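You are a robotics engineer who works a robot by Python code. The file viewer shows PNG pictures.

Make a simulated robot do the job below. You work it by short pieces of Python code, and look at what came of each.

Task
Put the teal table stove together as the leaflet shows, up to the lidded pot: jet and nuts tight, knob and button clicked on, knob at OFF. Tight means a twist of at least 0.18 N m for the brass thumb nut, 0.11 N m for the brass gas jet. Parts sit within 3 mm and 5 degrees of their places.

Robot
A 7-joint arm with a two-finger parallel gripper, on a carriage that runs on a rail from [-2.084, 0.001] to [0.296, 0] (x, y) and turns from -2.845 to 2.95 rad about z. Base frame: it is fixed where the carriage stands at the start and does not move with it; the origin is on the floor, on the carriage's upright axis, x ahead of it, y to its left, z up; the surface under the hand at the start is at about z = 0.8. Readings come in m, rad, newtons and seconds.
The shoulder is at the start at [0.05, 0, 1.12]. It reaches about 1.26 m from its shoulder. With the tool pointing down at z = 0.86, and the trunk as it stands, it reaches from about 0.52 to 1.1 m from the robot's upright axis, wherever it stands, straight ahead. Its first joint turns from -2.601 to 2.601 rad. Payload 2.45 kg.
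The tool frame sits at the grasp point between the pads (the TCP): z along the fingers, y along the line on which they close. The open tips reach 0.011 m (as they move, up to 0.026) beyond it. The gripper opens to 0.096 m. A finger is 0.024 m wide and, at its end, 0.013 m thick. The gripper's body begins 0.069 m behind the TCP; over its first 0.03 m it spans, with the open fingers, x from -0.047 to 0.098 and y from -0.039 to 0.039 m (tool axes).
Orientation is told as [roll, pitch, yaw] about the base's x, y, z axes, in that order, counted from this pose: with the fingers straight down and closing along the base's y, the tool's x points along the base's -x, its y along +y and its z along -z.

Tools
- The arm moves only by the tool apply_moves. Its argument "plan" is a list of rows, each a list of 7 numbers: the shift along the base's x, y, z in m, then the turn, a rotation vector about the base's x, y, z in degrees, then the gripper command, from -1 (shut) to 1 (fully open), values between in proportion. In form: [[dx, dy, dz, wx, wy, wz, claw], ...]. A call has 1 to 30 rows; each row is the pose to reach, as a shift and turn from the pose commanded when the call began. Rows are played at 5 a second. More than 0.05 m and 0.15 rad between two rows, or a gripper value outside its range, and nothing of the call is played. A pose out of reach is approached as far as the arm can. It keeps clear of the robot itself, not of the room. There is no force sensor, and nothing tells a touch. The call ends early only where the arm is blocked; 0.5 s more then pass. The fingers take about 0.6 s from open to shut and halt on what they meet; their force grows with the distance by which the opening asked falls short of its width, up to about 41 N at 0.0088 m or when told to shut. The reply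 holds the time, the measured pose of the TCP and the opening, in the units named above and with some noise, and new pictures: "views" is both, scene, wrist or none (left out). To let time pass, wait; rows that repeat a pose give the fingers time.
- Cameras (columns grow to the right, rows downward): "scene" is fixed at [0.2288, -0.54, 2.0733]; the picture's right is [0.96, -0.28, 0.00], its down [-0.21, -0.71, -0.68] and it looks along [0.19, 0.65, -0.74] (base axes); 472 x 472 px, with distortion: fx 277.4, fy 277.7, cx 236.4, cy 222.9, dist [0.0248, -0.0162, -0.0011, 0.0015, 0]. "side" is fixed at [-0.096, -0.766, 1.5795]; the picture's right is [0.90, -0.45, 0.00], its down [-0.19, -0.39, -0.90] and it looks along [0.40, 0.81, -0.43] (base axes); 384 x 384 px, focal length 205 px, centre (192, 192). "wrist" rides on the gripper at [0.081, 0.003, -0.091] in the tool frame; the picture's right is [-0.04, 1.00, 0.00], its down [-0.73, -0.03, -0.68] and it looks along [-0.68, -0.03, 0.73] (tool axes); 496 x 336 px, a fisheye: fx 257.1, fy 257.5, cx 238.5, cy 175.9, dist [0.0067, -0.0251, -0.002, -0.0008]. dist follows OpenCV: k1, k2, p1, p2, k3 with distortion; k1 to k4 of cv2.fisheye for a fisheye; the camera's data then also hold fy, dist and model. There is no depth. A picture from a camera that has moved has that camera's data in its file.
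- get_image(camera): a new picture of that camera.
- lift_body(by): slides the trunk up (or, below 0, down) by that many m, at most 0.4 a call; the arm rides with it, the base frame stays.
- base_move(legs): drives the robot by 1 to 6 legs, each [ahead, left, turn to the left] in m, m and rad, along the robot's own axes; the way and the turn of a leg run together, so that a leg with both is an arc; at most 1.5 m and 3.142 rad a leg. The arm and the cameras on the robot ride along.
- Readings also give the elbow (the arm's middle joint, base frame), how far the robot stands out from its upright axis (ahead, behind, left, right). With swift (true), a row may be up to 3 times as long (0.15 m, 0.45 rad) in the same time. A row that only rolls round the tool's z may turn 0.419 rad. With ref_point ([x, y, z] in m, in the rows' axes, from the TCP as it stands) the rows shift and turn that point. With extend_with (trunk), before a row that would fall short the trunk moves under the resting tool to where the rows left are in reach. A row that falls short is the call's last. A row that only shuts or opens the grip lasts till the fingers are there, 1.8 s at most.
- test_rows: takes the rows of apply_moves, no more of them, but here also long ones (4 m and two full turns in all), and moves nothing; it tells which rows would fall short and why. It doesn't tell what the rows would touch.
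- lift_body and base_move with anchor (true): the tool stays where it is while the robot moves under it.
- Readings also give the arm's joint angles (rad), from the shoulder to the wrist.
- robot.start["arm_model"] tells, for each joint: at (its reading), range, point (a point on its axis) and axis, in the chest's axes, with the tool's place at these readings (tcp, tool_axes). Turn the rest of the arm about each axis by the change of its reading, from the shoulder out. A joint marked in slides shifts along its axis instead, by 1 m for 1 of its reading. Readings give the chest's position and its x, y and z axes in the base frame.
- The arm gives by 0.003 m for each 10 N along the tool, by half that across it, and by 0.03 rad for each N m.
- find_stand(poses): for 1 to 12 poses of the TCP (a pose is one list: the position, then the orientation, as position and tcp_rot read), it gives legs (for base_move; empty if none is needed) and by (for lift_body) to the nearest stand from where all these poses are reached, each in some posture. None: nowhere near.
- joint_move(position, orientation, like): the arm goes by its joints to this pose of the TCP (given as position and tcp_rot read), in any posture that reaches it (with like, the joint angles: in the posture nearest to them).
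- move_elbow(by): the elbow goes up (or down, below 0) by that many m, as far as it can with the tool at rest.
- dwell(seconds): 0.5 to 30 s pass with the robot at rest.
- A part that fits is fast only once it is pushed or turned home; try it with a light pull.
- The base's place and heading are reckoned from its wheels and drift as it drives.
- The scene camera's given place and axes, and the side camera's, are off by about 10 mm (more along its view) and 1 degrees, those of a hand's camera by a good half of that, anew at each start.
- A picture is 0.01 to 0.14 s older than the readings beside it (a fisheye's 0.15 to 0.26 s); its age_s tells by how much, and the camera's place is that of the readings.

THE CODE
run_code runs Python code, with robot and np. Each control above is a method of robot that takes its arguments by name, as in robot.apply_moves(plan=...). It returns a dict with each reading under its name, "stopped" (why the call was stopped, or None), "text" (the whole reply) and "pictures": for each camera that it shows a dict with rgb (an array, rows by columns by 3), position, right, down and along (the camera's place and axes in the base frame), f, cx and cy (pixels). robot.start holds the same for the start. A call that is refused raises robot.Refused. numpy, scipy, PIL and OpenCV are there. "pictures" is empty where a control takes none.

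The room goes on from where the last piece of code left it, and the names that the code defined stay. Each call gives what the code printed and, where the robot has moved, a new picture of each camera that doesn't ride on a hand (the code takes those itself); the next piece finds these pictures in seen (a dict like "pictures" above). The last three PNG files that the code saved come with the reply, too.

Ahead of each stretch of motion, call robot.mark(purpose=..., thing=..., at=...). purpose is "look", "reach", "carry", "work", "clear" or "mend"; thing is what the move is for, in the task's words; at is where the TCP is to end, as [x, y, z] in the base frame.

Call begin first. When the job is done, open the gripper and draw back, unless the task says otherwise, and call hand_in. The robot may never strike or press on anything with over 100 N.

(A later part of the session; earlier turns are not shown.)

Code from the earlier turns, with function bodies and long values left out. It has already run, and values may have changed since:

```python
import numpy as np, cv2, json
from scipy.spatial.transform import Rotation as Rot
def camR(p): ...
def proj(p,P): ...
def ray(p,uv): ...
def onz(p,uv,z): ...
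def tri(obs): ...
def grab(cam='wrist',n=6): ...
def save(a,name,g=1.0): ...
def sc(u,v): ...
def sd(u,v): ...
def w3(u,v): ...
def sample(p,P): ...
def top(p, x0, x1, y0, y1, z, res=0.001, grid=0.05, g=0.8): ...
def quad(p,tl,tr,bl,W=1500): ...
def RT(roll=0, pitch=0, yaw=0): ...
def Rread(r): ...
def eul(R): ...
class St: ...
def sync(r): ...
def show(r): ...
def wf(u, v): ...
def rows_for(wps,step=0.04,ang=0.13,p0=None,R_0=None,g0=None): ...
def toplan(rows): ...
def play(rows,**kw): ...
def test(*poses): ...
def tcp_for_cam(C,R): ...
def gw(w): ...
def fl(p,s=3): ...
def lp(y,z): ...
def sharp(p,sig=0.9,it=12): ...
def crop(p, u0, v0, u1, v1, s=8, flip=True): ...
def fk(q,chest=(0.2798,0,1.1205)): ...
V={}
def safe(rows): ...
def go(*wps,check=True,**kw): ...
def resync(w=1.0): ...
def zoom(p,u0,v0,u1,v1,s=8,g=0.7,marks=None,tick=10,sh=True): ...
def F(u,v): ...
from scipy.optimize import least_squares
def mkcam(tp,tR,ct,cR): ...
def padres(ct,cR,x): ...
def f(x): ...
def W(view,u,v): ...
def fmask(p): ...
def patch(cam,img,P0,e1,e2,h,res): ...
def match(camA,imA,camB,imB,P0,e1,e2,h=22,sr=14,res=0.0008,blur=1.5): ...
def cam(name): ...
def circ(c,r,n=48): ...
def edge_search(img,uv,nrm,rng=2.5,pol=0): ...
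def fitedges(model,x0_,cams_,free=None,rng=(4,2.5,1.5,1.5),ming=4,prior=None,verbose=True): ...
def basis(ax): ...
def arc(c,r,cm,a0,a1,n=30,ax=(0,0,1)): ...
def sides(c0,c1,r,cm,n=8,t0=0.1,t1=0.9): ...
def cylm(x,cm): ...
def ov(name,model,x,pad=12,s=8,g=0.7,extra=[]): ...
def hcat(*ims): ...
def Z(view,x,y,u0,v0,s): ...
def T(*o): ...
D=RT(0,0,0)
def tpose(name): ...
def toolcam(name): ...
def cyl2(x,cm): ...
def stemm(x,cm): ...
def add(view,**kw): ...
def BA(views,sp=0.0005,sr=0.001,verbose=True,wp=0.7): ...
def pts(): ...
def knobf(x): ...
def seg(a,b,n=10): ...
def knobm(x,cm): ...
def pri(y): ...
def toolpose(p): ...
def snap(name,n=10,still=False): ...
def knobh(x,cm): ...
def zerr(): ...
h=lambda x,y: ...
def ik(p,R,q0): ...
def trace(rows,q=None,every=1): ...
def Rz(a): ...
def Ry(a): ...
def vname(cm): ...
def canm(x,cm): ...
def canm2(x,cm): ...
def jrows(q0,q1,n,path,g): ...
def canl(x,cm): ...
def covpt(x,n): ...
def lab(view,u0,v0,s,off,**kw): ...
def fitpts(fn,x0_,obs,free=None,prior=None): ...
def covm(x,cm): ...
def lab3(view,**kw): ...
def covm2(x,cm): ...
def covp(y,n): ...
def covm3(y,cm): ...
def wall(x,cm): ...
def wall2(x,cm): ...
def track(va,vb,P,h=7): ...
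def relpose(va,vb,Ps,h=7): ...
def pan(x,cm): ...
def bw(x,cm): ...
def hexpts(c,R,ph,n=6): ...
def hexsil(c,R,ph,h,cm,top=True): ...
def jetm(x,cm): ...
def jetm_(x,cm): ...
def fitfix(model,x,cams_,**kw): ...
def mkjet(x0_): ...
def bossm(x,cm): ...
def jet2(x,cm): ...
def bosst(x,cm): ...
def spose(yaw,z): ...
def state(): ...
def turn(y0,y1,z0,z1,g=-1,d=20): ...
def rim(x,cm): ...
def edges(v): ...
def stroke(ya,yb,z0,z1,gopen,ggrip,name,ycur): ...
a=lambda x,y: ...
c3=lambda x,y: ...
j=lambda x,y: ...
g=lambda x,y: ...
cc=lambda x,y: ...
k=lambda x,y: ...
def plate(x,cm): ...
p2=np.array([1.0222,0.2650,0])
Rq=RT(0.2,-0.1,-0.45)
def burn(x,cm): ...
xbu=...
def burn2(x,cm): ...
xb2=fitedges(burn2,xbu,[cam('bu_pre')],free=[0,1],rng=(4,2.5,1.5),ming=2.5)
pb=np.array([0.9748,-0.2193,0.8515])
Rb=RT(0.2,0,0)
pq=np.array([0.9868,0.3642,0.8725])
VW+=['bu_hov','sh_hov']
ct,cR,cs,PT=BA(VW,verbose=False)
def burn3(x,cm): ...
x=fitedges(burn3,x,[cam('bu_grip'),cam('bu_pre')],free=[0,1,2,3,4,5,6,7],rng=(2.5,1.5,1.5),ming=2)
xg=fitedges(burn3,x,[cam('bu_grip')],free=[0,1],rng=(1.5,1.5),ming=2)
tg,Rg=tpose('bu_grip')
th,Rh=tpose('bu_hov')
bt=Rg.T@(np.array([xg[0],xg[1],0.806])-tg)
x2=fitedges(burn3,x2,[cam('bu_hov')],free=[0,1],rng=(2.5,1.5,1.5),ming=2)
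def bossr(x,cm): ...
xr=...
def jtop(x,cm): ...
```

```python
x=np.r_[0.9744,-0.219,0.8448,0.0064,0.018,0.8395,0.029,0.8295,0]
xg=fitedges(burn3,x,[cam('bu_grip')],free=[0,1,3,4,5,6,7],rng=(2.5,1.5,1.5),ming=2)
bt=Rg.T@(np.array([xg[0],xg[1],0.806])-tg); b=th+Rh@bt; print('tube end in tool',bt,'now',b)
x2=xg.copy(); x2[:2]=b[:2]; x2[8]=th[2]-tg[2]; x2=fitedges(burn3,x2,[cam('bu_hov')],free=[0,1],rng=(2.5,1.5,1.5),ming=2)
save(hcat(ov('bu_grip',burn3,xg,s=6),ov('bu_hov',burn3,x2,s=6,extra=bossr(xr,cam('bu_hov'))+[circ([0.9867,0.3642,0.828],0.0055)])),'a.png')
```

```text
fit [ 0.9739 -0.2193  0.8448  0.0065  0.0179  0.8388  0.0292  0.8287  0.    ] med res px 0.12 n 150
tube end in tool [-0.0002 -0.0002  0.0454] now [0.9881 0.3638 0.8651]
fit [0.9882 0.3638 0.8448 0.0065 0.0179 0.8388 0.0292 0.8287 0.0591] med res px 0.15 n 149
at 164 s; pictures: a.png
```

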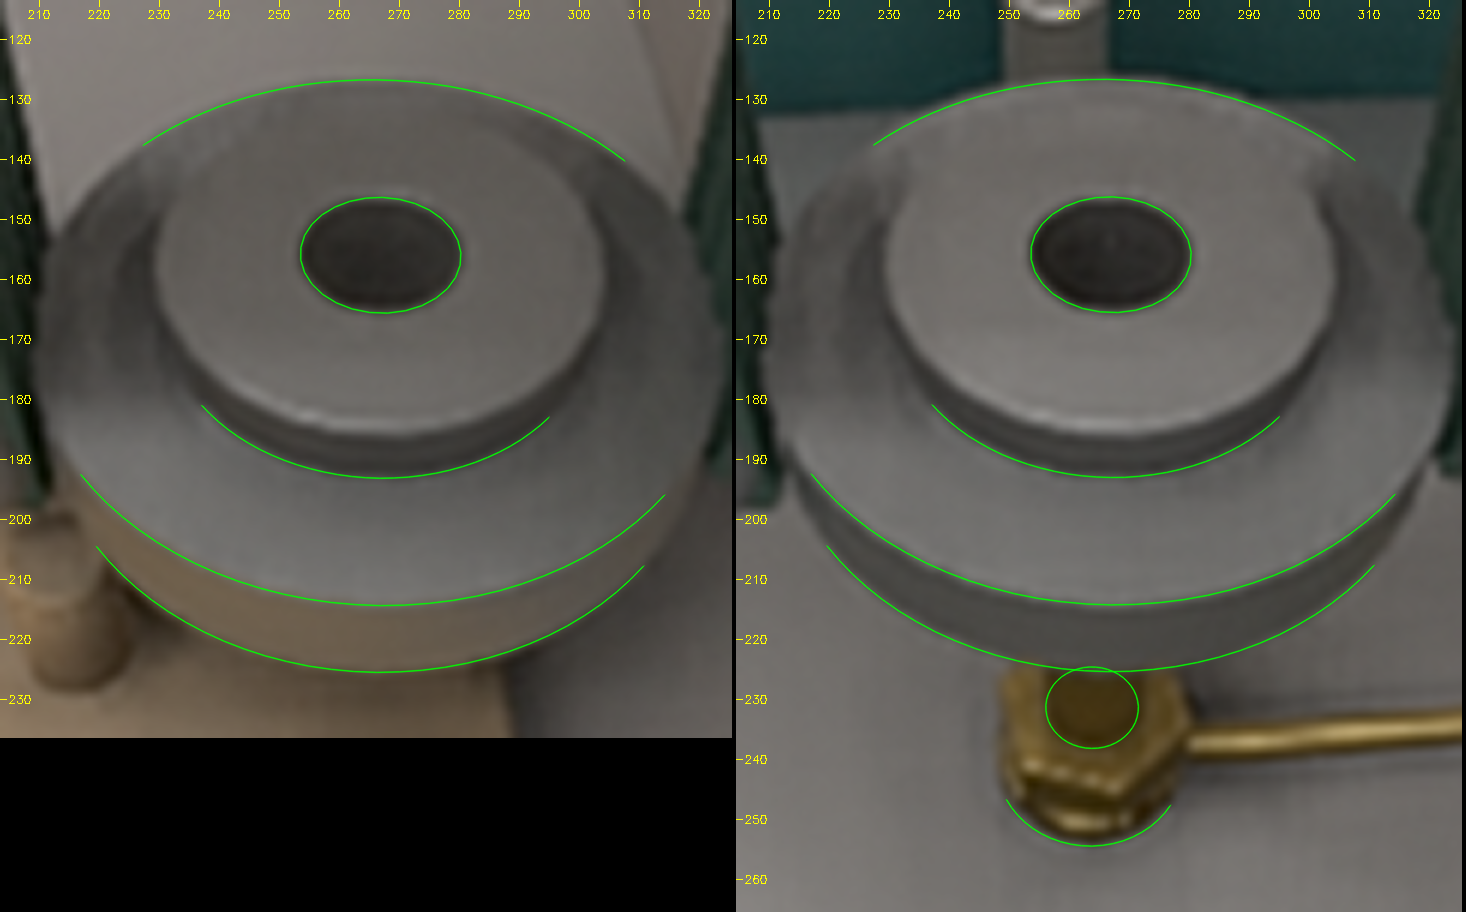

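```python
p2=np.array([0.9856,0.3646,0])
r=go((p2+[0,0,0.897],Rb,-1,0.008),(p2+[0,0,0.883],Rb,-1,0.004)); state()
if zerr()<0.003:
    r=go((p2+[0,0,0.871],Rb,-1,0.004)); state()
snap('bu_in')
save(hcat(zoom(cam('W0'),5,155,150,290,7,0.7)),'a.png')
```

```text
t 165.3 cmd [0.9856 0.3646 0.883 ] err mm [ 0.2  1.1 -0.4] deg [-0.31 -0.23  0.17] grip 0.0562 q [-0.469, 1.545, 0.175, 0.173, -0.007, -1.541, 0.468] 
   z 0.8828  dxyz [ 1.1  0.3 -0.2] lag deg [-0.41 -0.34  0.1 ] q7 0.468
t 166.1 cmd [0.9856 0.3646 0.871 ] err mm [-0.1  0.5  2.9] deg [-0.31 -0.34  0.23] grip 0.0562 q [-0.468, 1.532, 0.173, 0.173, -0.005, -1.527, 0.466] 
   z 0.8731  dxyz [-0.1 -0.7  2.1] lag deg [-0.32 -0.38  0.16] q7 0.466
bu_in tool [0.9852 0.3645 0.873 ] [-0.12 -0.35  0.18] - cmd mm [-0.4 -0.1  2. ] [-0.32 -0.35  0.18]
at 166 s; pictures: scene, side, a.png
```

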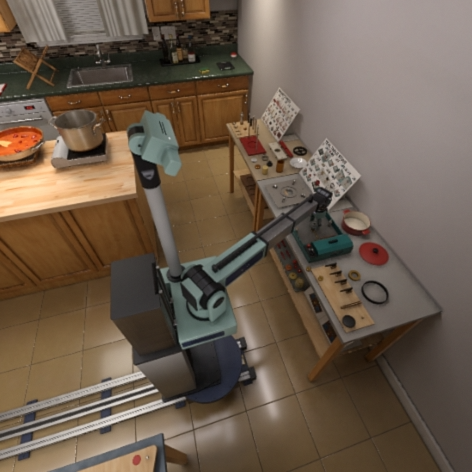

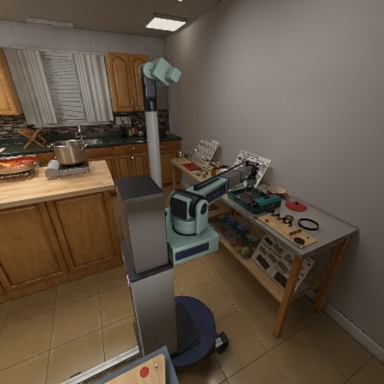

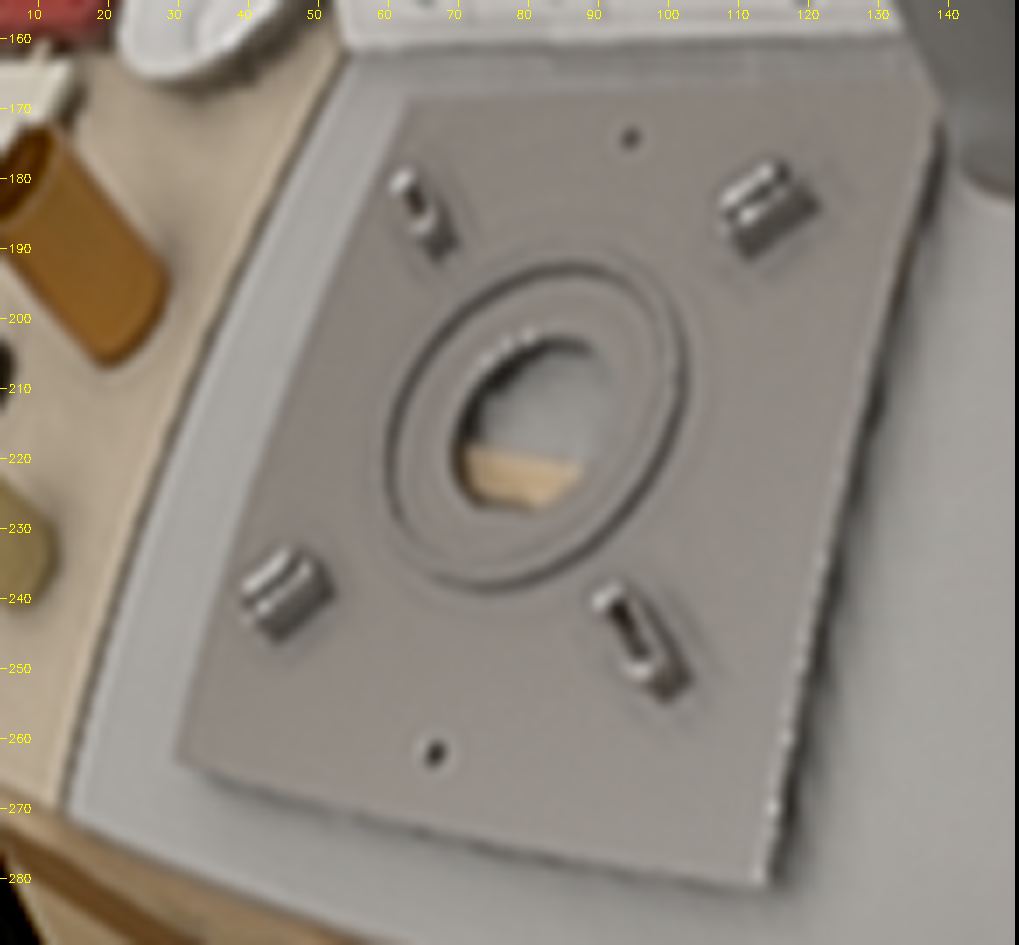

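```python
robot.mark(purpose='clear',thing='burner',at=[0.985,0.365,0.92])
r=go((p2+[0,0,0.8735],Rb,gw(0.074)),(p2+[0,0,0.874],Rb,gw(0.078)),(p2+[-0.002,0.002,0.915],Rb,gw(0.078),0.02))
snap('bu_done')
robot.mark(purpose='reach',thing='top plate',at=[0.915,0.65,0.843])
r=go(([0.96,0.46,0.95],RT(0,0,-3),gw(0.06)),([0.905,0.66,0.955],RT(0,0,-10),gw(0.048)))
snap('tr_pre',still=True)
save(zoom(cam('bu_done'),195,135,345,280,5,0.6),'a.png')
save(fl(sharp(V['tr_pre'])),'b.png',0.7)
```

```text
t 167.9 cmd [0.9836 0.3666 0.915 ] err mm [-1.3  1.   0.5] deg [0.03 0.   0.17] grip 0.0774 q [-0.471, 1.585, 0.173, 0.173, 0.002, -1.587, 0.469] 
bu_done tool [0.9824 0.3676 0.9152] [0.13 0.12 0.14] - cmd mm [-1.2  1.   0.2] [-0.07  0.12  0.14]
t 170.3 cmd [0.905 0.66  0.955] err mm [0.8 0.1 0.1] deg [-0.23  0.04  0.15] grip 0.0476 q [-0.799, 1.628, 0.23, 0.23, -0.002, -1.632, 0.974] 
tr_pre tool [0.9058 0.6598 0.956 ] [-0.1   0.02 -9.88] - cmd mm [ 0.8 -0.2  1. ] [-0.09  0.03  0.12]
at 171 s; pictures: scene, side, a.png, b.png
```

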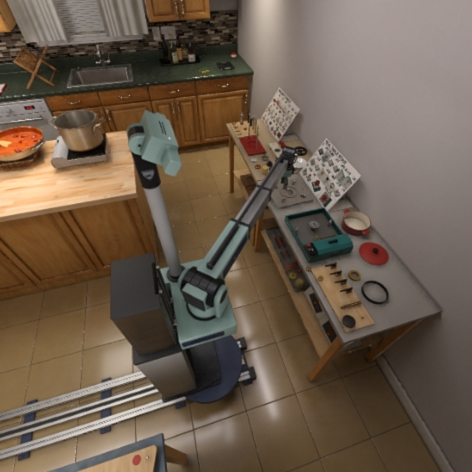

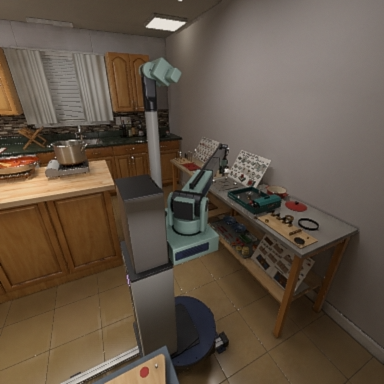

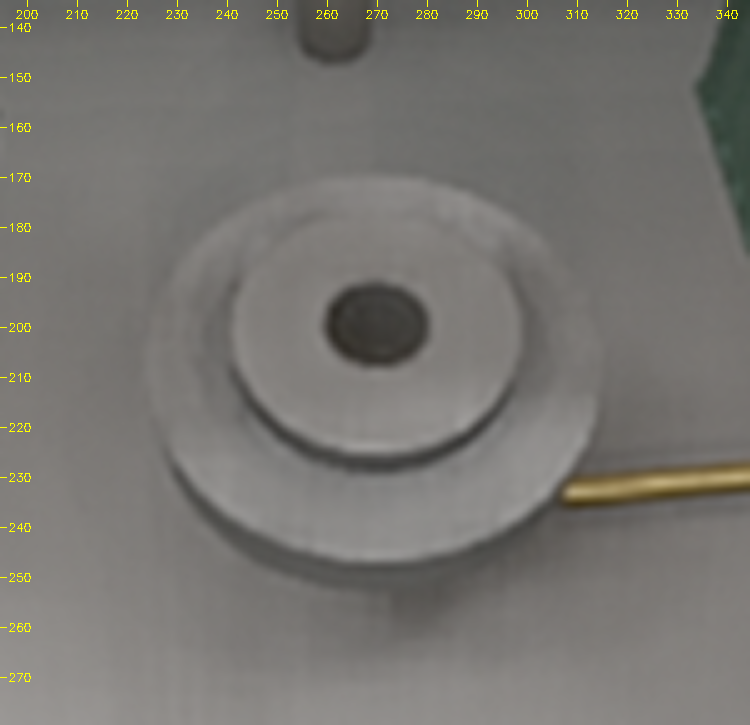

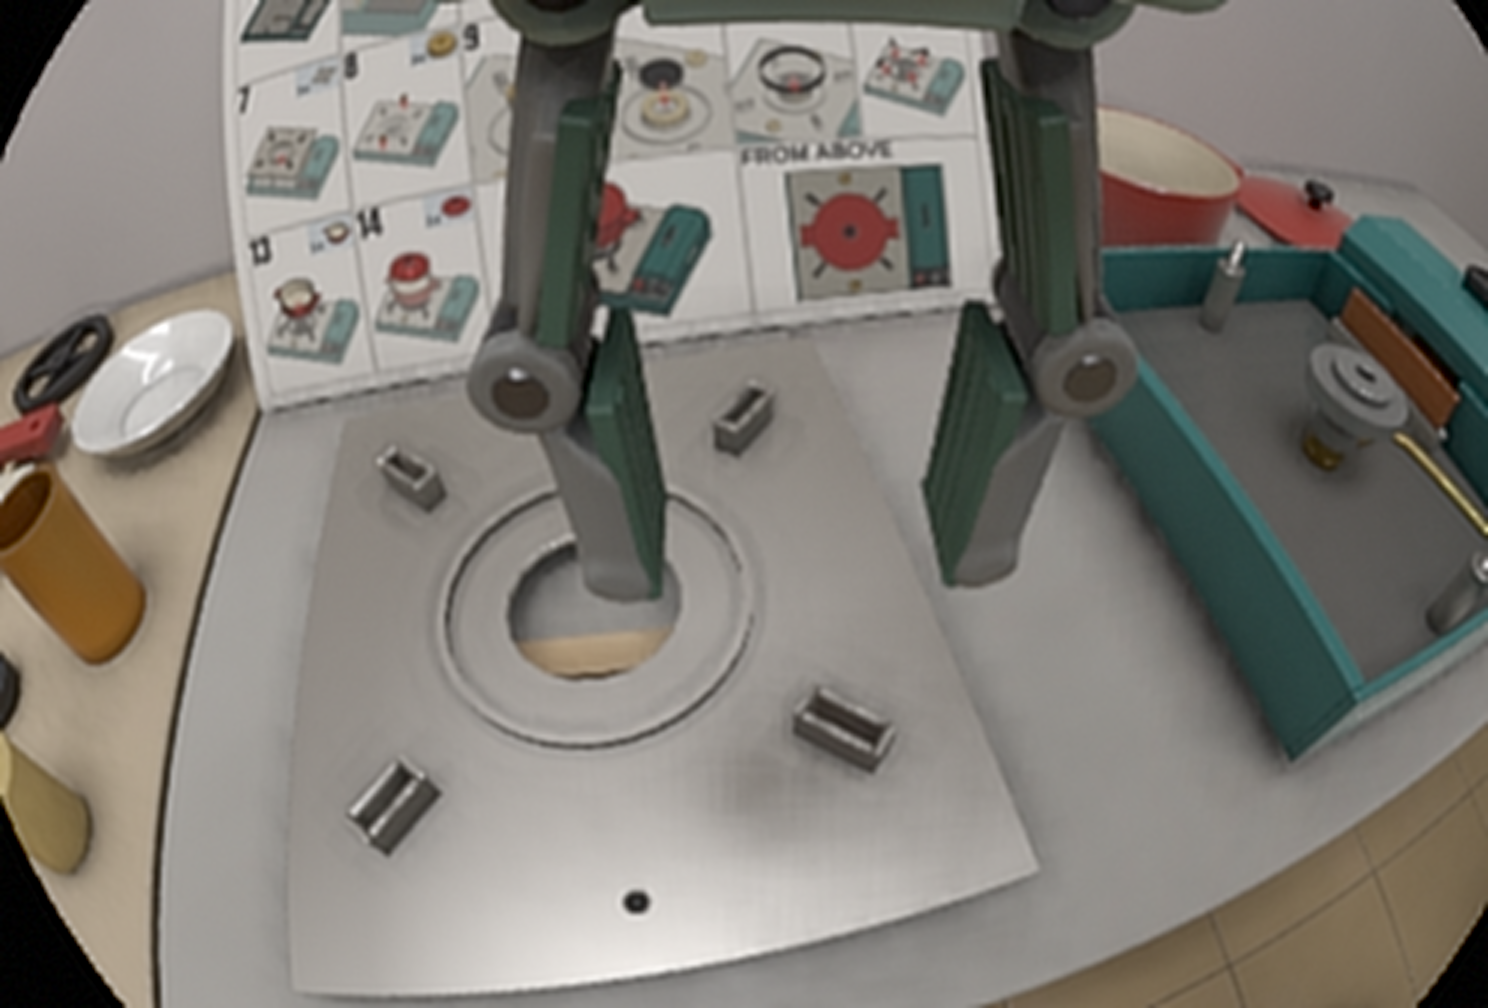

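```python
c=cam('tr_pre')
save(hcat(zoom(c,255,220,310,265,13,0.7),zoom(c,105,243,157,292,12,0.7)),'a.png')
save(hcat(zoom(c,228,118,268,160,16,0.7),zoom(c,116,140,158,178,16,0.7)),'b.png')
save(top(c,0.84,1.14,0.58,0.86,0.8145,0.00028,0.02),'c.png')
```

```text
at 171 s; pictures: a.png, b.png, c.png
```

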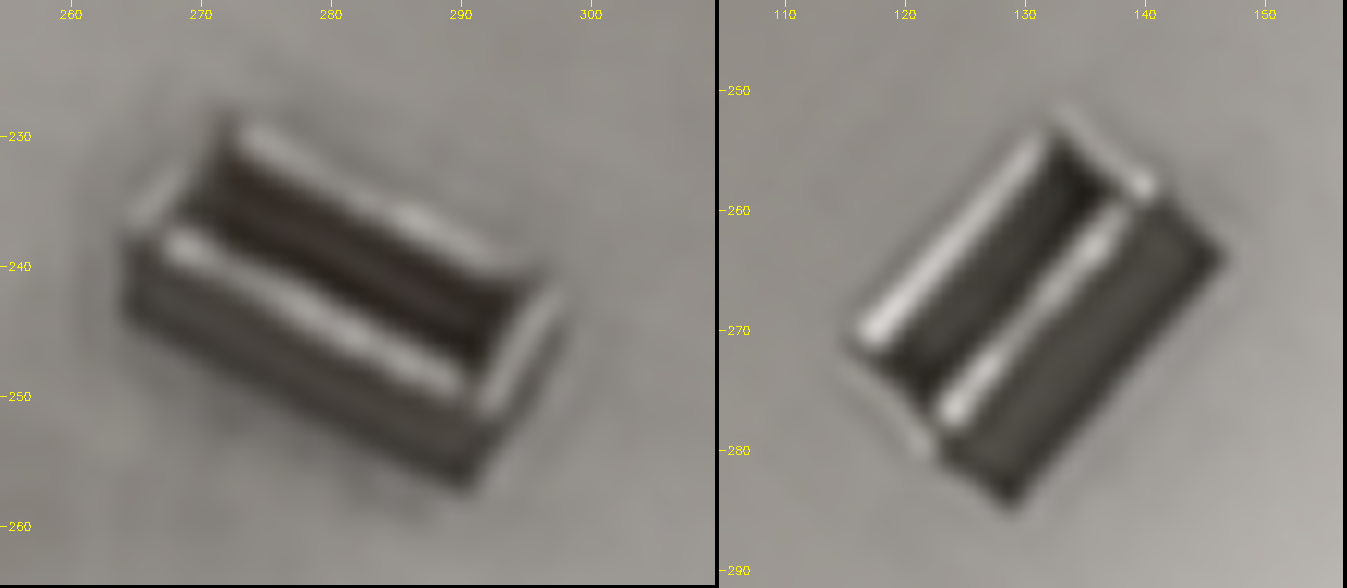

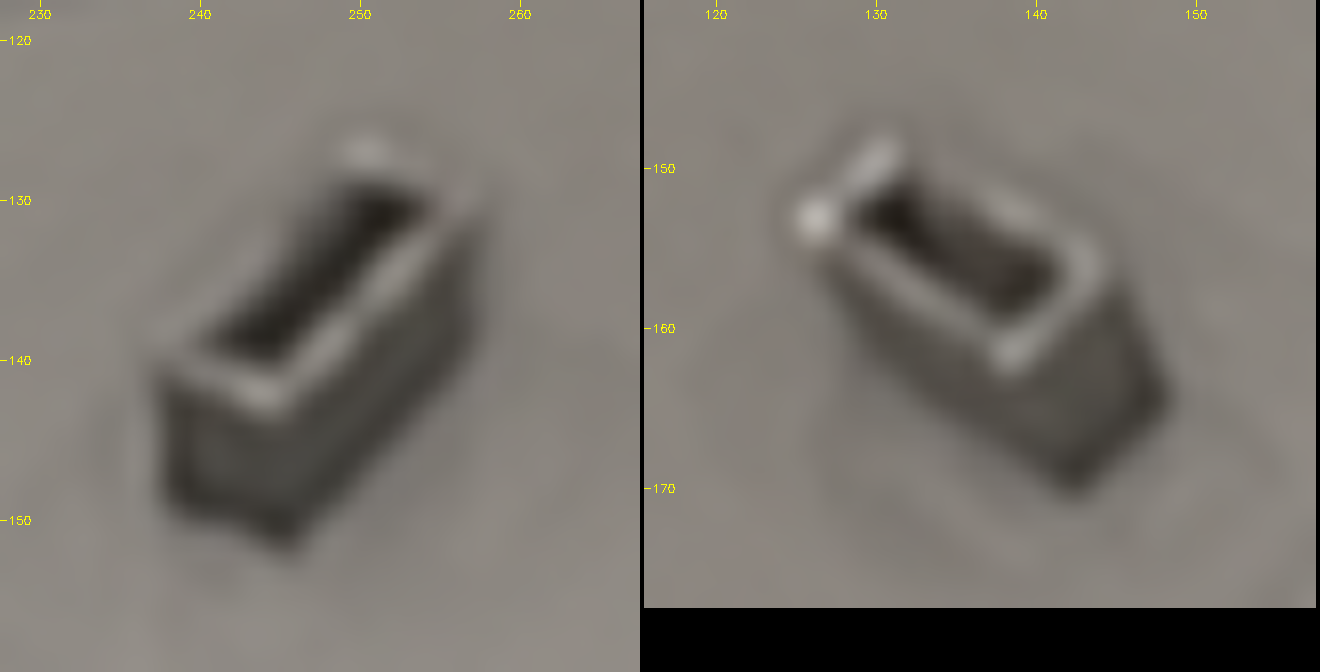

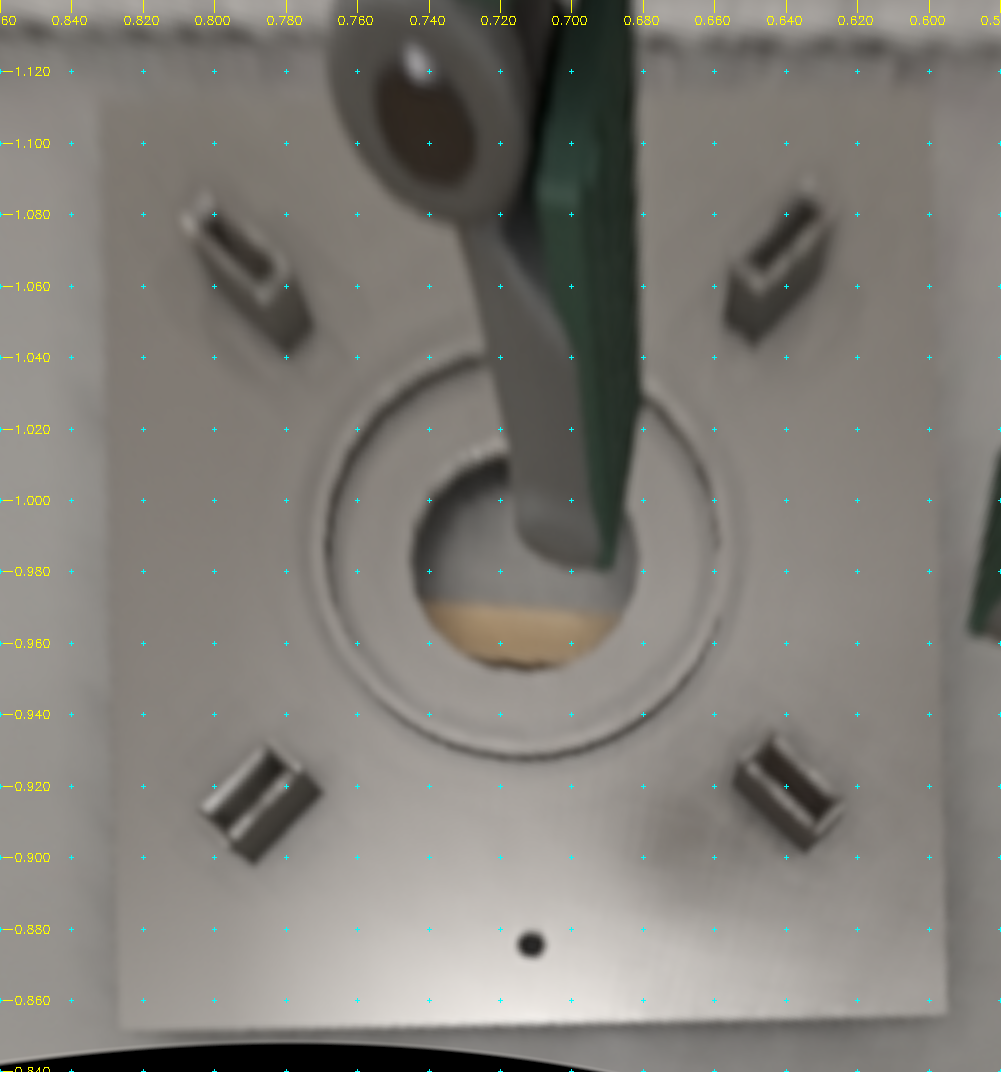

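```python
def tipz(w): d=w/2-0.0144; return 0.026-(0.045-np.sqrt(0.045**2-d*d))
def fingermask(w,dil=3):
    tc=mkcam(np.zeros(3),np.eye(3),ct,cR); m=np.zeros((336,496),np.uint8); t=tipz(w); h=w/2
    def hull(P):
        P=np.array(P); Q=np.concatenate([seg(a,b,6) for a in P for b in P]); cv2.fillConvexPoly(m,cv2.convexHull(np.round(proj(tc,Q)).astype(np.int32)),1)
    for s in(1,-1):
        hull([(x,s*y,z) for x in(-.0125,.0125) for y in(h,h+.014) for z in(t-.047,t)])
        hull([(x,s*y,z) for x in(-.0135,.0135) for y in(h+.002,h+.022) for z in(t-.058,t-.037)])
        hull([(x,s*y,z) for x in(-.0135,.0135) for y,z in((h-.001,t-.05),(h+.021,t-.055),(.008,-.075),(.033,-.075))])
    m[322:]=1; uu,vv=np.meshgrid(np.arange(496),np.arange(336)); m[np.hypot(uu-238.5,vv-175.9)>272]=1
    return cv2.dilate(m,np.ones((2*dil+1,2*dil+1),np.uint8))
def camm(name):
    c=cam(name); c['mask']=fingermask(V[name]['r']['grip_width'] if 'r' in V[name] else 0.0958); return c
def fitedges(model,x0_,cams_,free=None,rng=(4,2.5,1.5,1.5),ming=4,prior=None,verbose=True):
    x=np.array(x0_,float); free=list(range(len(x))) if free is None else free
    def curves(x,c):
        out=[]
        for L in model(x,c):
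            pol=0
            if isinstance(L,tuple): L,pol=L
            out.append((proj(c,L),pol))
        return out
    for rg in rng:
        data=[]
        for c in cams_:
            img=np.asarray(c['rgb'],np.float32)
            for uv,pol in curves(x,c):
                tg=np.gradient(uv,axis=0); tg/=np.linalg.norm(tg,axis=1)[:,None]+1e-12; n=np.c_[tg[:,1],-tg[:,0]]
                d,g=edge_search(img,uv,n,rg,pol)
                ok=(g>ming)&(uv[:,0]>2)&(uv[:,0]<493)&(uv[:,1]>1.5)&(uv[:,1]<333)
                if 'mask' in c: ok&=c['mask'][np.clip(uv[:,1].round().astype(int),0,335),np.clip(uv[:,0].round().astype(int),0,495)]==0
                data.append((uv+d[:,None]*n,n,ok*np.minimum(g/15,1)))
        def f(z):
            y=x.copy(); y[free]=z; cv=[u for c in cams_ for u,_ in curves(y,c)]
            r=[np.sum((u-q)*n,1)*w for u,(q,n,w) in zip(cv,data)]
            if prior is not None: r.append(np.atleast_1d(prior(y)))
            return np.concatenate(r)
        s=least_squares(f,x[free],loss='cauchy',f_scale=0.35,x_scale='jac'); x[free]=s.x
    if verbose: print('fit',x,'med res px %.2f'%np.median(np.abs(s.fun[s.fun!=0])),'n',int((s.fun!=0).sum()))
    return x
def trayT(x): return np.array(x[:3]),Rot.from_euler('xyz',x[3:6]).as_matrix()
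def sock(x,k):
    a=np.radians(45+90*k); d=np.array([np.cos(a),np.sin(a),0]); n=np.array([-d[1],d[0],0]); return d*x[12],d,n
def mktray(x0_):
    cache={}
    def m(x,cm):
        o,R=trayT(x); a,b,h,rh,rc,ro=x[6:12]; sl,sw,sh=x[13:16]; Wd=lambda P:o+np.asarray(P)@R.T; k0=id(cm['rgb'])
        if k0 not in cache:
            o0,R0_=trayT(x0_); v=R0_.T@(cm['position']-o0); vis=[]
            for k in range(4):
                c,d,n=sock(x0_,k); vis.append([((v-(c+e*l))@e)/np.linalg.norm(v-c)>0.25 for e,l in((d,x0_[13]),(-d,x0_[13]),(n,x0_[14]),(-n,x0_[14]))])
            cache[k0]=(vis,np.arctan2(v[1],v[0]))
        vis,ph=cache[k0]; L=[Wd(circ([s*h,0,0],rh,20)) for s in(1,-1)]
        t=ph+np.radians(np.linspace(-75,75,24)); L.append(Wd(rc*np.c_[np.cos(t),np.sin(t),0*t]))
        t=ph+np.radians(np.linspace(-60,60,24)); L.append(Wd(ro*np.c_[np.cos(t),np.sin(t),0*t]))
        for k in range(4):
            c,d,n=sock(x,k)
            for ok,(e,l,f_,w) in zip(vis[k],((d,sl,n,sw),(-d,sl,n,sw),(n,sw,d,sl),(-n,sw,d,sl))):
                if ok: L.append(Wd(seg(c+e*l-f_*w*.7,c+e*l+f_*w*.7,8 if w>0.01 else 4)))
        L+=[Wd(seg([-a,-b*.9,0],[-a,b*.9,0],20)),Wd(seg([-a*.9,-b,0],[a*.9,-b,0],20)),Wd(seg([-a*.9,b,0],[a*.9,b,0],20))]
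        return L
    return m
add('tr_pre',rearstud=(1240,246),lidknob=(1320,189)); add('tr_pre',fhole=(636,901)); add('W0',fhole=(1286,218))
VW+=['tr_pre']; ct,cR,cs,PT=BA(VW,verbose=False); print(tpose('tr_pre')[0],PT['fhole'],PT['trayhole'])
x=np.array([0.984,0.713,0.8145,0,0,np.radians(1),0.13,0.116,0.1085,0.0037,0.0315,0.057,0.100,0.014,0.006,0.012]); tm=mktray(x)
xt=fitedges(tm,x,[camm(v) for v in('tr_pre','A','bu_hov','W1','W0')],free=[0,1,2,5,6,7,8,9,10,11,12,13,14],rng=(3,2,1.5,1.5)); print(np.degrees(xt[5]))
save(ov('tr_pre',tm,xt,s=5),'a.png')
T(Z('tr_pre',487,412,255,220,13),Z('W0',640,668,5,155,7)); T(Z('tr_pre',470,489,255,220,13),Z('W0',668,703,5,155,7))
```

```text
[0.906  0.66   0.9562] [0.8758 0.7114 0.8152] [1.0932 0.7163 0.8152]
fit [0.9841 0.7137 0.8148 0.     0.     0.0201 0.1303 0.1168 0.1083 0.0036 0.0321 0.0552 0.1    0.0135 0.0056 0.012 ] med res px 0.25 n 520
1.152549256004894
[0.903  0.635  0.8305] [[0.4, 1.9], [0.0, -0.9]]
[0.9016 0.6346 0.8156] [[0.1, 0.3], [0.0, -0.1]]
at 171 s; pictures: a.png
```

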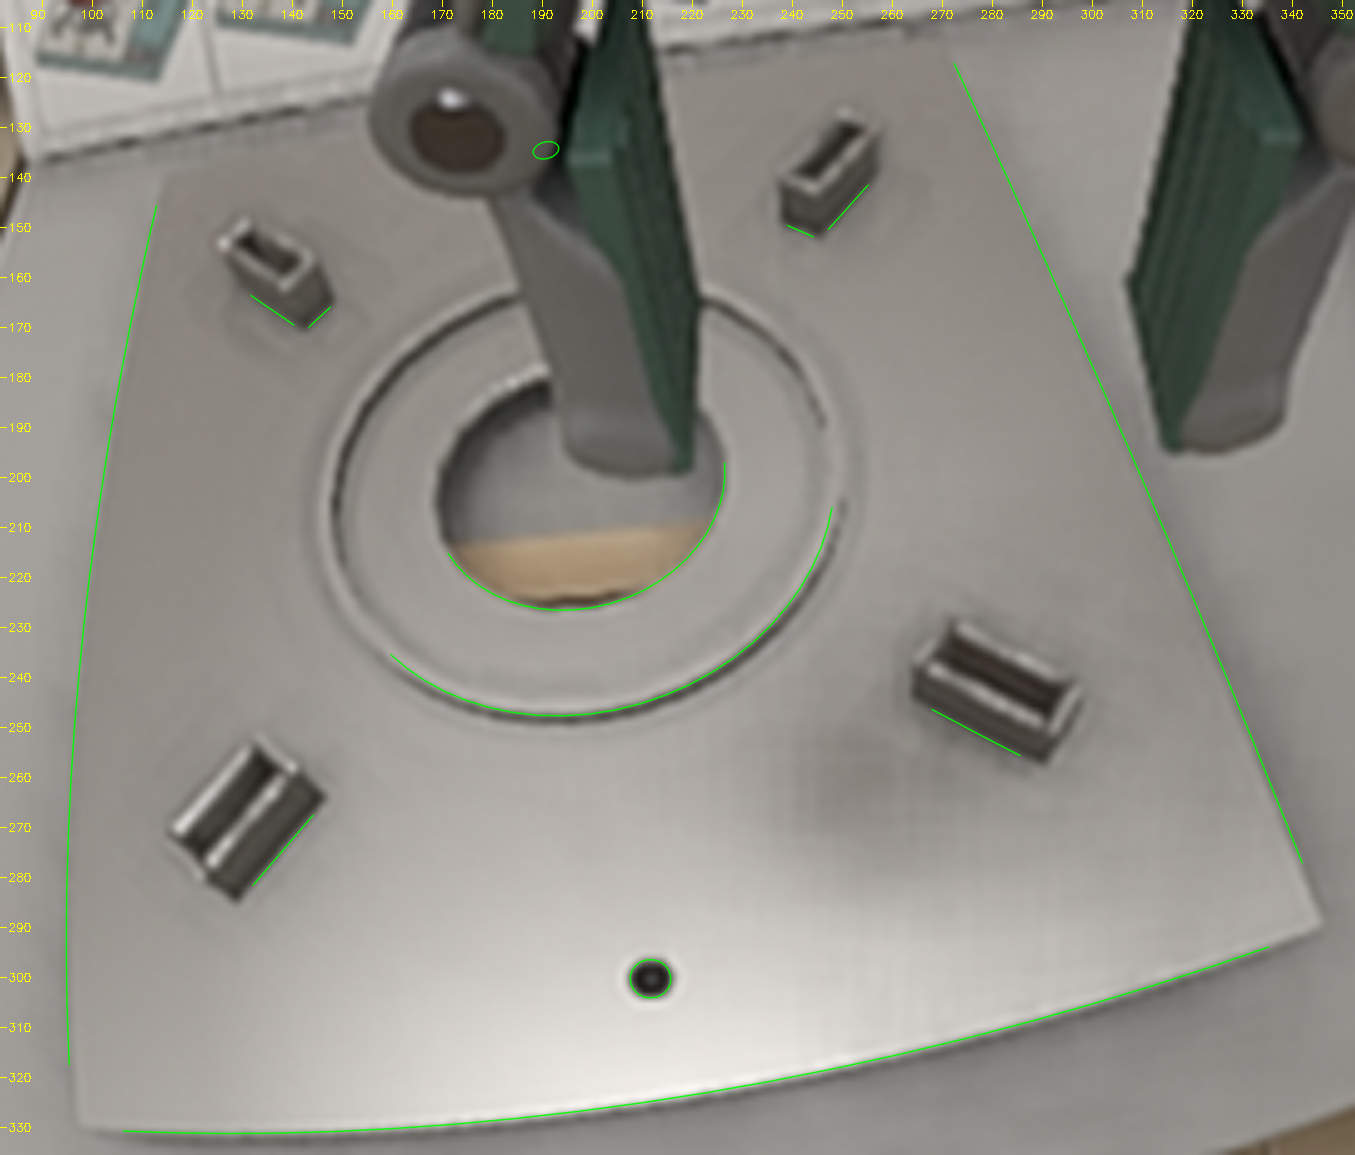

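```python
o,R=trayT(xt); sc_=o+R@sock(xt,2)[0]; yw=np.degrees(xt[5])-45; print(sc_,yw)
pg=np.array([sc_[0]-0.0004,sc_[1],0.8415]); Rg=RT(0,0,yw-0.1)
r=go((pg+[0,0,0.035],Rg,gw(0.042)),(pg+[0,0,0.004],Rg,gw(0.042),0.016),(pg,Rg,gw(0.04)),(pg,Rg,gw(0.034)),(None,None,-1))
snap('tr_grip')
robot.mark(purpose='carry',thing='top plate',at=[0.915,0.294,0.884])
r=go((pg+[0,0,0.006],Rg,-1,0.003),(pg+[0,0,0.025],Rg,-1,0.007))
snap('tr_lift',still=True)
save(fl(sharp(V['tr_grip'])),'a.png',0.7); save(fl(sharp(V['tr_lift'])),'b.png',0.7)
```

```text
[0.9148 0.6416 0.8148] -43.847450743995104
t 173.8 cmd [0.9144 0.6416 0.8415] err mm [ 0.7 -0.3  2.7] deg [-0.04  0.04  0.06] grip 0.0289 q [-0.777, 1.504, 0.227, 0.227, 0.002, -1.504, 1.545] 
tr_grip tool [0.915  0.6414 0.8431] [ -0.01   0.09 -43.91] - cmd mm [ 0.6 -0.2  1.6] [0.05 0.07 0.03]
t 175.4 cmd [0.9144 0.6416 0.8665] err mm [-0.  -0.5 -0.8] deg [-0.29  0.36  0.12] grip 0.0289 q [-0.778, 1.531, 0.227, 0.227, 0.002, -1.538, 1.546] 
tr_lift tool [0.9138 0.6413 0.8664] [ -0.4    0.11 -43.91] - cmd mm [-0.6 -0.3 -0.1] [-0.21  0.36  0.04]
at 176 s; pictures: scene, side, a.png, b.png
```

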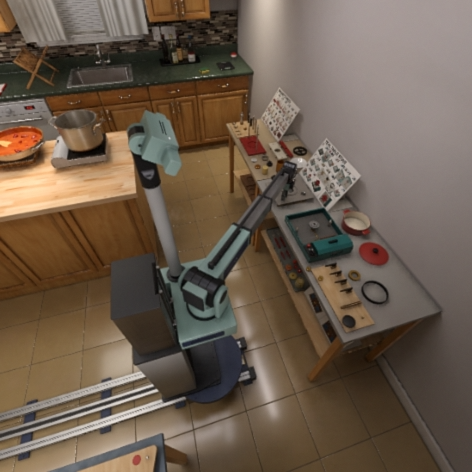

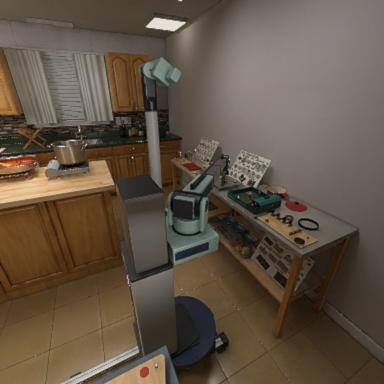

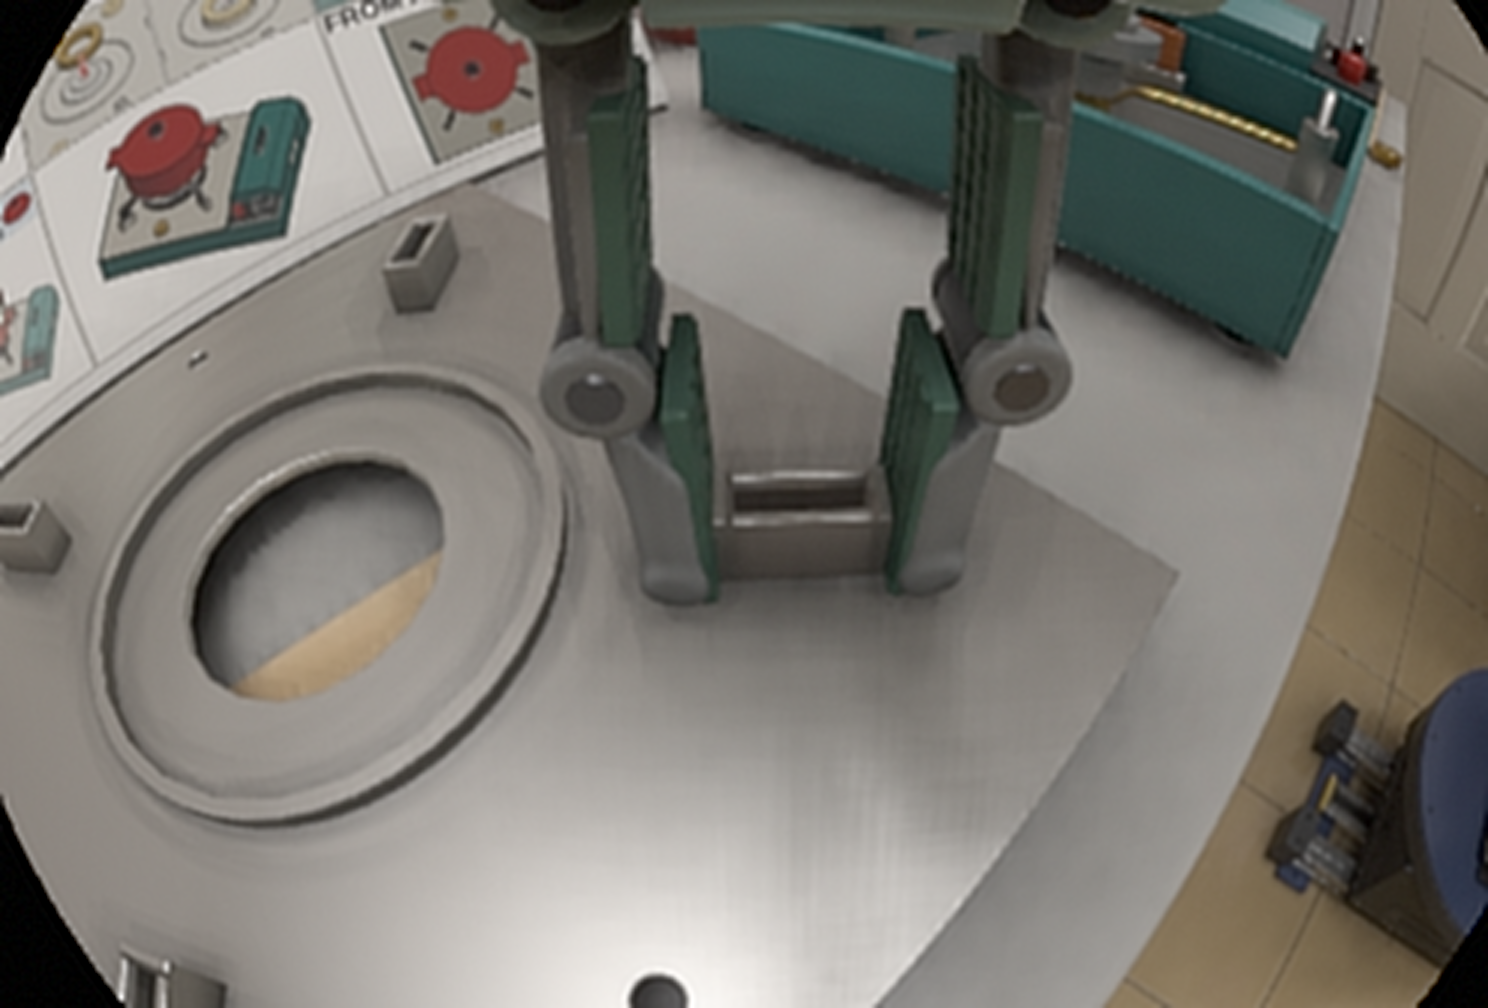

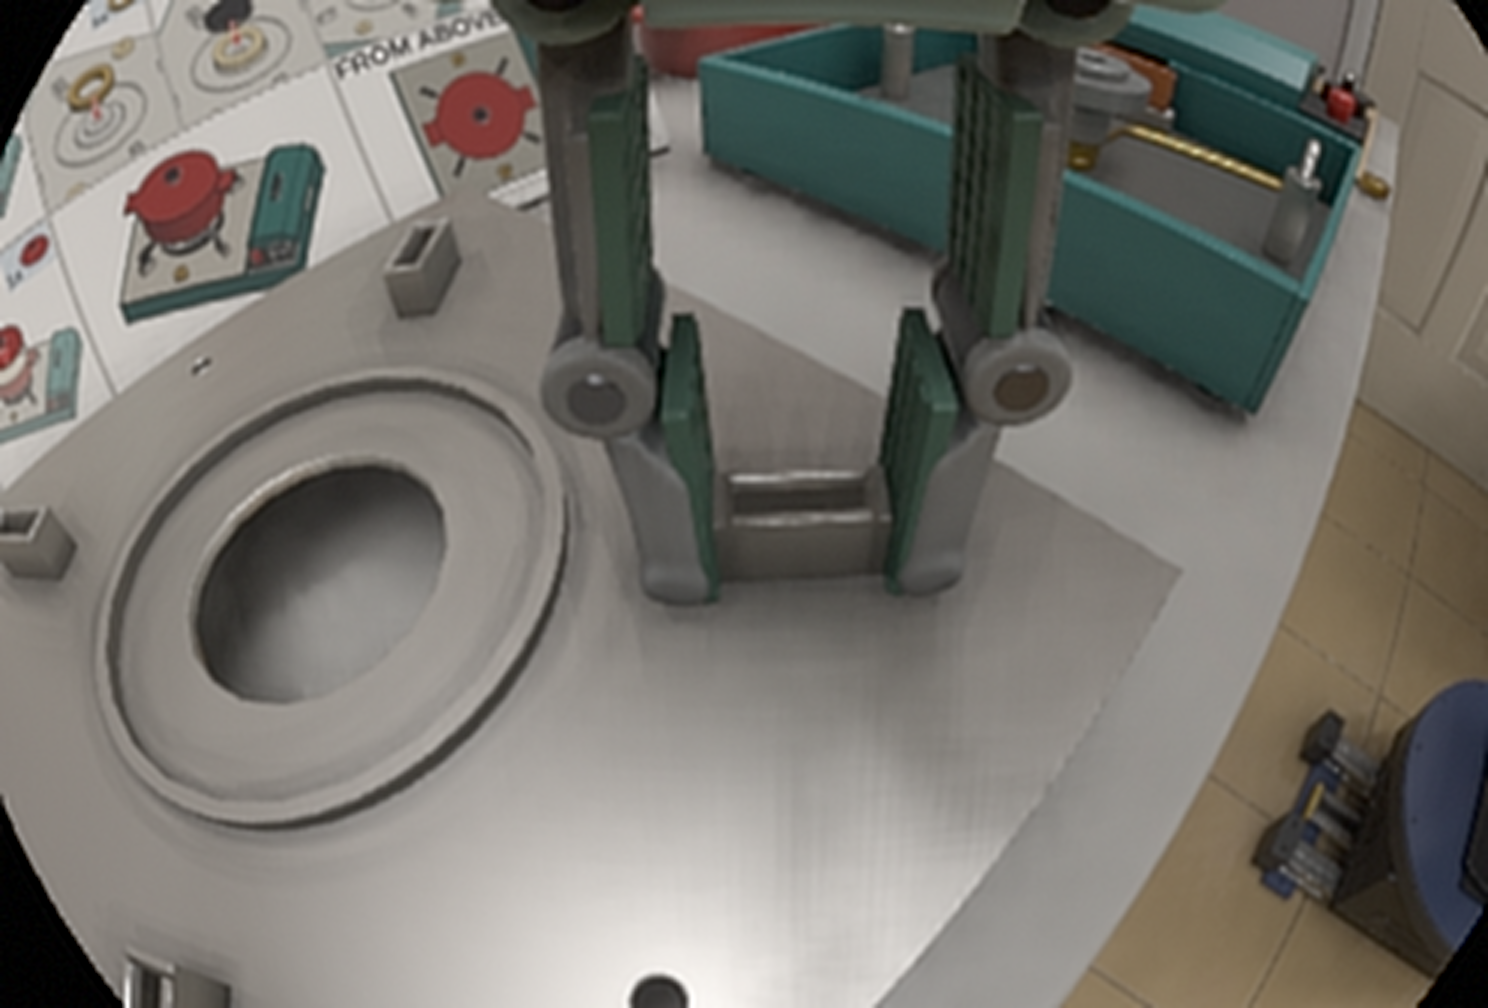

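```python
def mktray2():
    def m(x,cm):
        o,R=trayT(x); a,b,h,rh,rc,ro=x[6:12]; sl,sw,sh=x[13:16]; Wd=lambda P:o+np.asarray(P)@R.T
        A_=lambda r,a0,a1,z=0,n=24:Wd(np.c_[r*np.cos(np.radians(np.linspace(a0,a1,n))),r*np.sin(np.radians(np.linspace(a0,a1,n))),np.full(n,z)])
        L=[Wd(circ([-h,0,0],rh,30)),(A_(rc,120,260),0),A_(ro,130,250),A_(x[16],-70,90,x[17],40)]
        c,d,n=sock(x,3); L+=[Wd(seg(c-d*sl-n*sw*.6,c-d*sl+n*sw*.6,6)),Wd(seg(c-n*sw-d*sl*.7,c-n*sw+d*sl*.7,8))]
        c,d,n=sock(x,0); L+=[Wd(seg(c-d*sl-n*sw*.6,c-d*sl+n*sw*.6,6)),Wd(seg(c+n*sw-d*sl*.8,c+n*sw,6))]
        c,d,n=sock(x,2); L+=[Wd(seg(c-n*sw-d*sl*.8,c-n*sw+d*sl*.8,10))]
        L+=[Wd(seg([-a,-b*.9,0],[-a,-0.03,0],20)),Wd(seg([-a*.95,-b,0],[a*.9,-b,0],50)),Wd(seg([a,-b*.8,0],[a,0.05,0],20))]
        return L
    return m
tm2=mktray2()
x=np.r_[xt,0.0535,0.004]; x[11]=0.057
xg=fitedges(tm2,x,[camm('tr_grip')],free=[0,1,5,11,16,17],rng=(4,2.5,1.5,1.5),ming=2); print(np.degrees(xg[3:6]))
xg6=fitedges(tm2,xg,[camm('tr_grip')],free=[0,1,2,3,4,5],rng=(1.5,1.5),ming=2); print(np.degrees(xg6[3:6]))
x=xg6.copy(); x[2]+=0.0225; x[3]-=0.014; x[4]+=0.014
xl=fitedges(tm2,x,[camm('tr_lift')],free=[0,1,2,3,4,5],rng=(3,2,1.5,1.5),ming=2); print(np.degrees(xl[3:6]))
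save(ov('tr_grip',tm2,xg,s=3),'a.png'); save(ov('tr_lift',tm2,xl,s=3),'b.png')
```

```text
fit [0.9845 0.714  0.8148 0.     0.     0.0174 0.1303 0.1168 0.1083 0.0036 0.0321 0.057  0.1    0.0135 0.0056 0.012  0.054  0.0051] med res px 0.13 n 195
[0.     0.     0.9981]
fit [ 0.9844  0.7139  0.8148  0.0007 -0.0003  0.0178  0.1303  0.1168  0.1083  0.0036  0.0321  0.057   0.1     0.0135  0.0056  0.012   0.054   0.0051] med res px 0.14 n 197
[ 0.0412 -0.0182  1.0201]
fit [ 0.983   0.7135  0.8359 -0.0097  0.0136  0.0201  0.1303  0.1168  0.1083  0.0036  0.0321  0.057   0.1     0.0135  0.0056  0.012   0.054   0.0051] med res px 0.15 n 197
[-0.5543  0.7765  1.1499]
at 176 s; pictures: a.png, b.png
```

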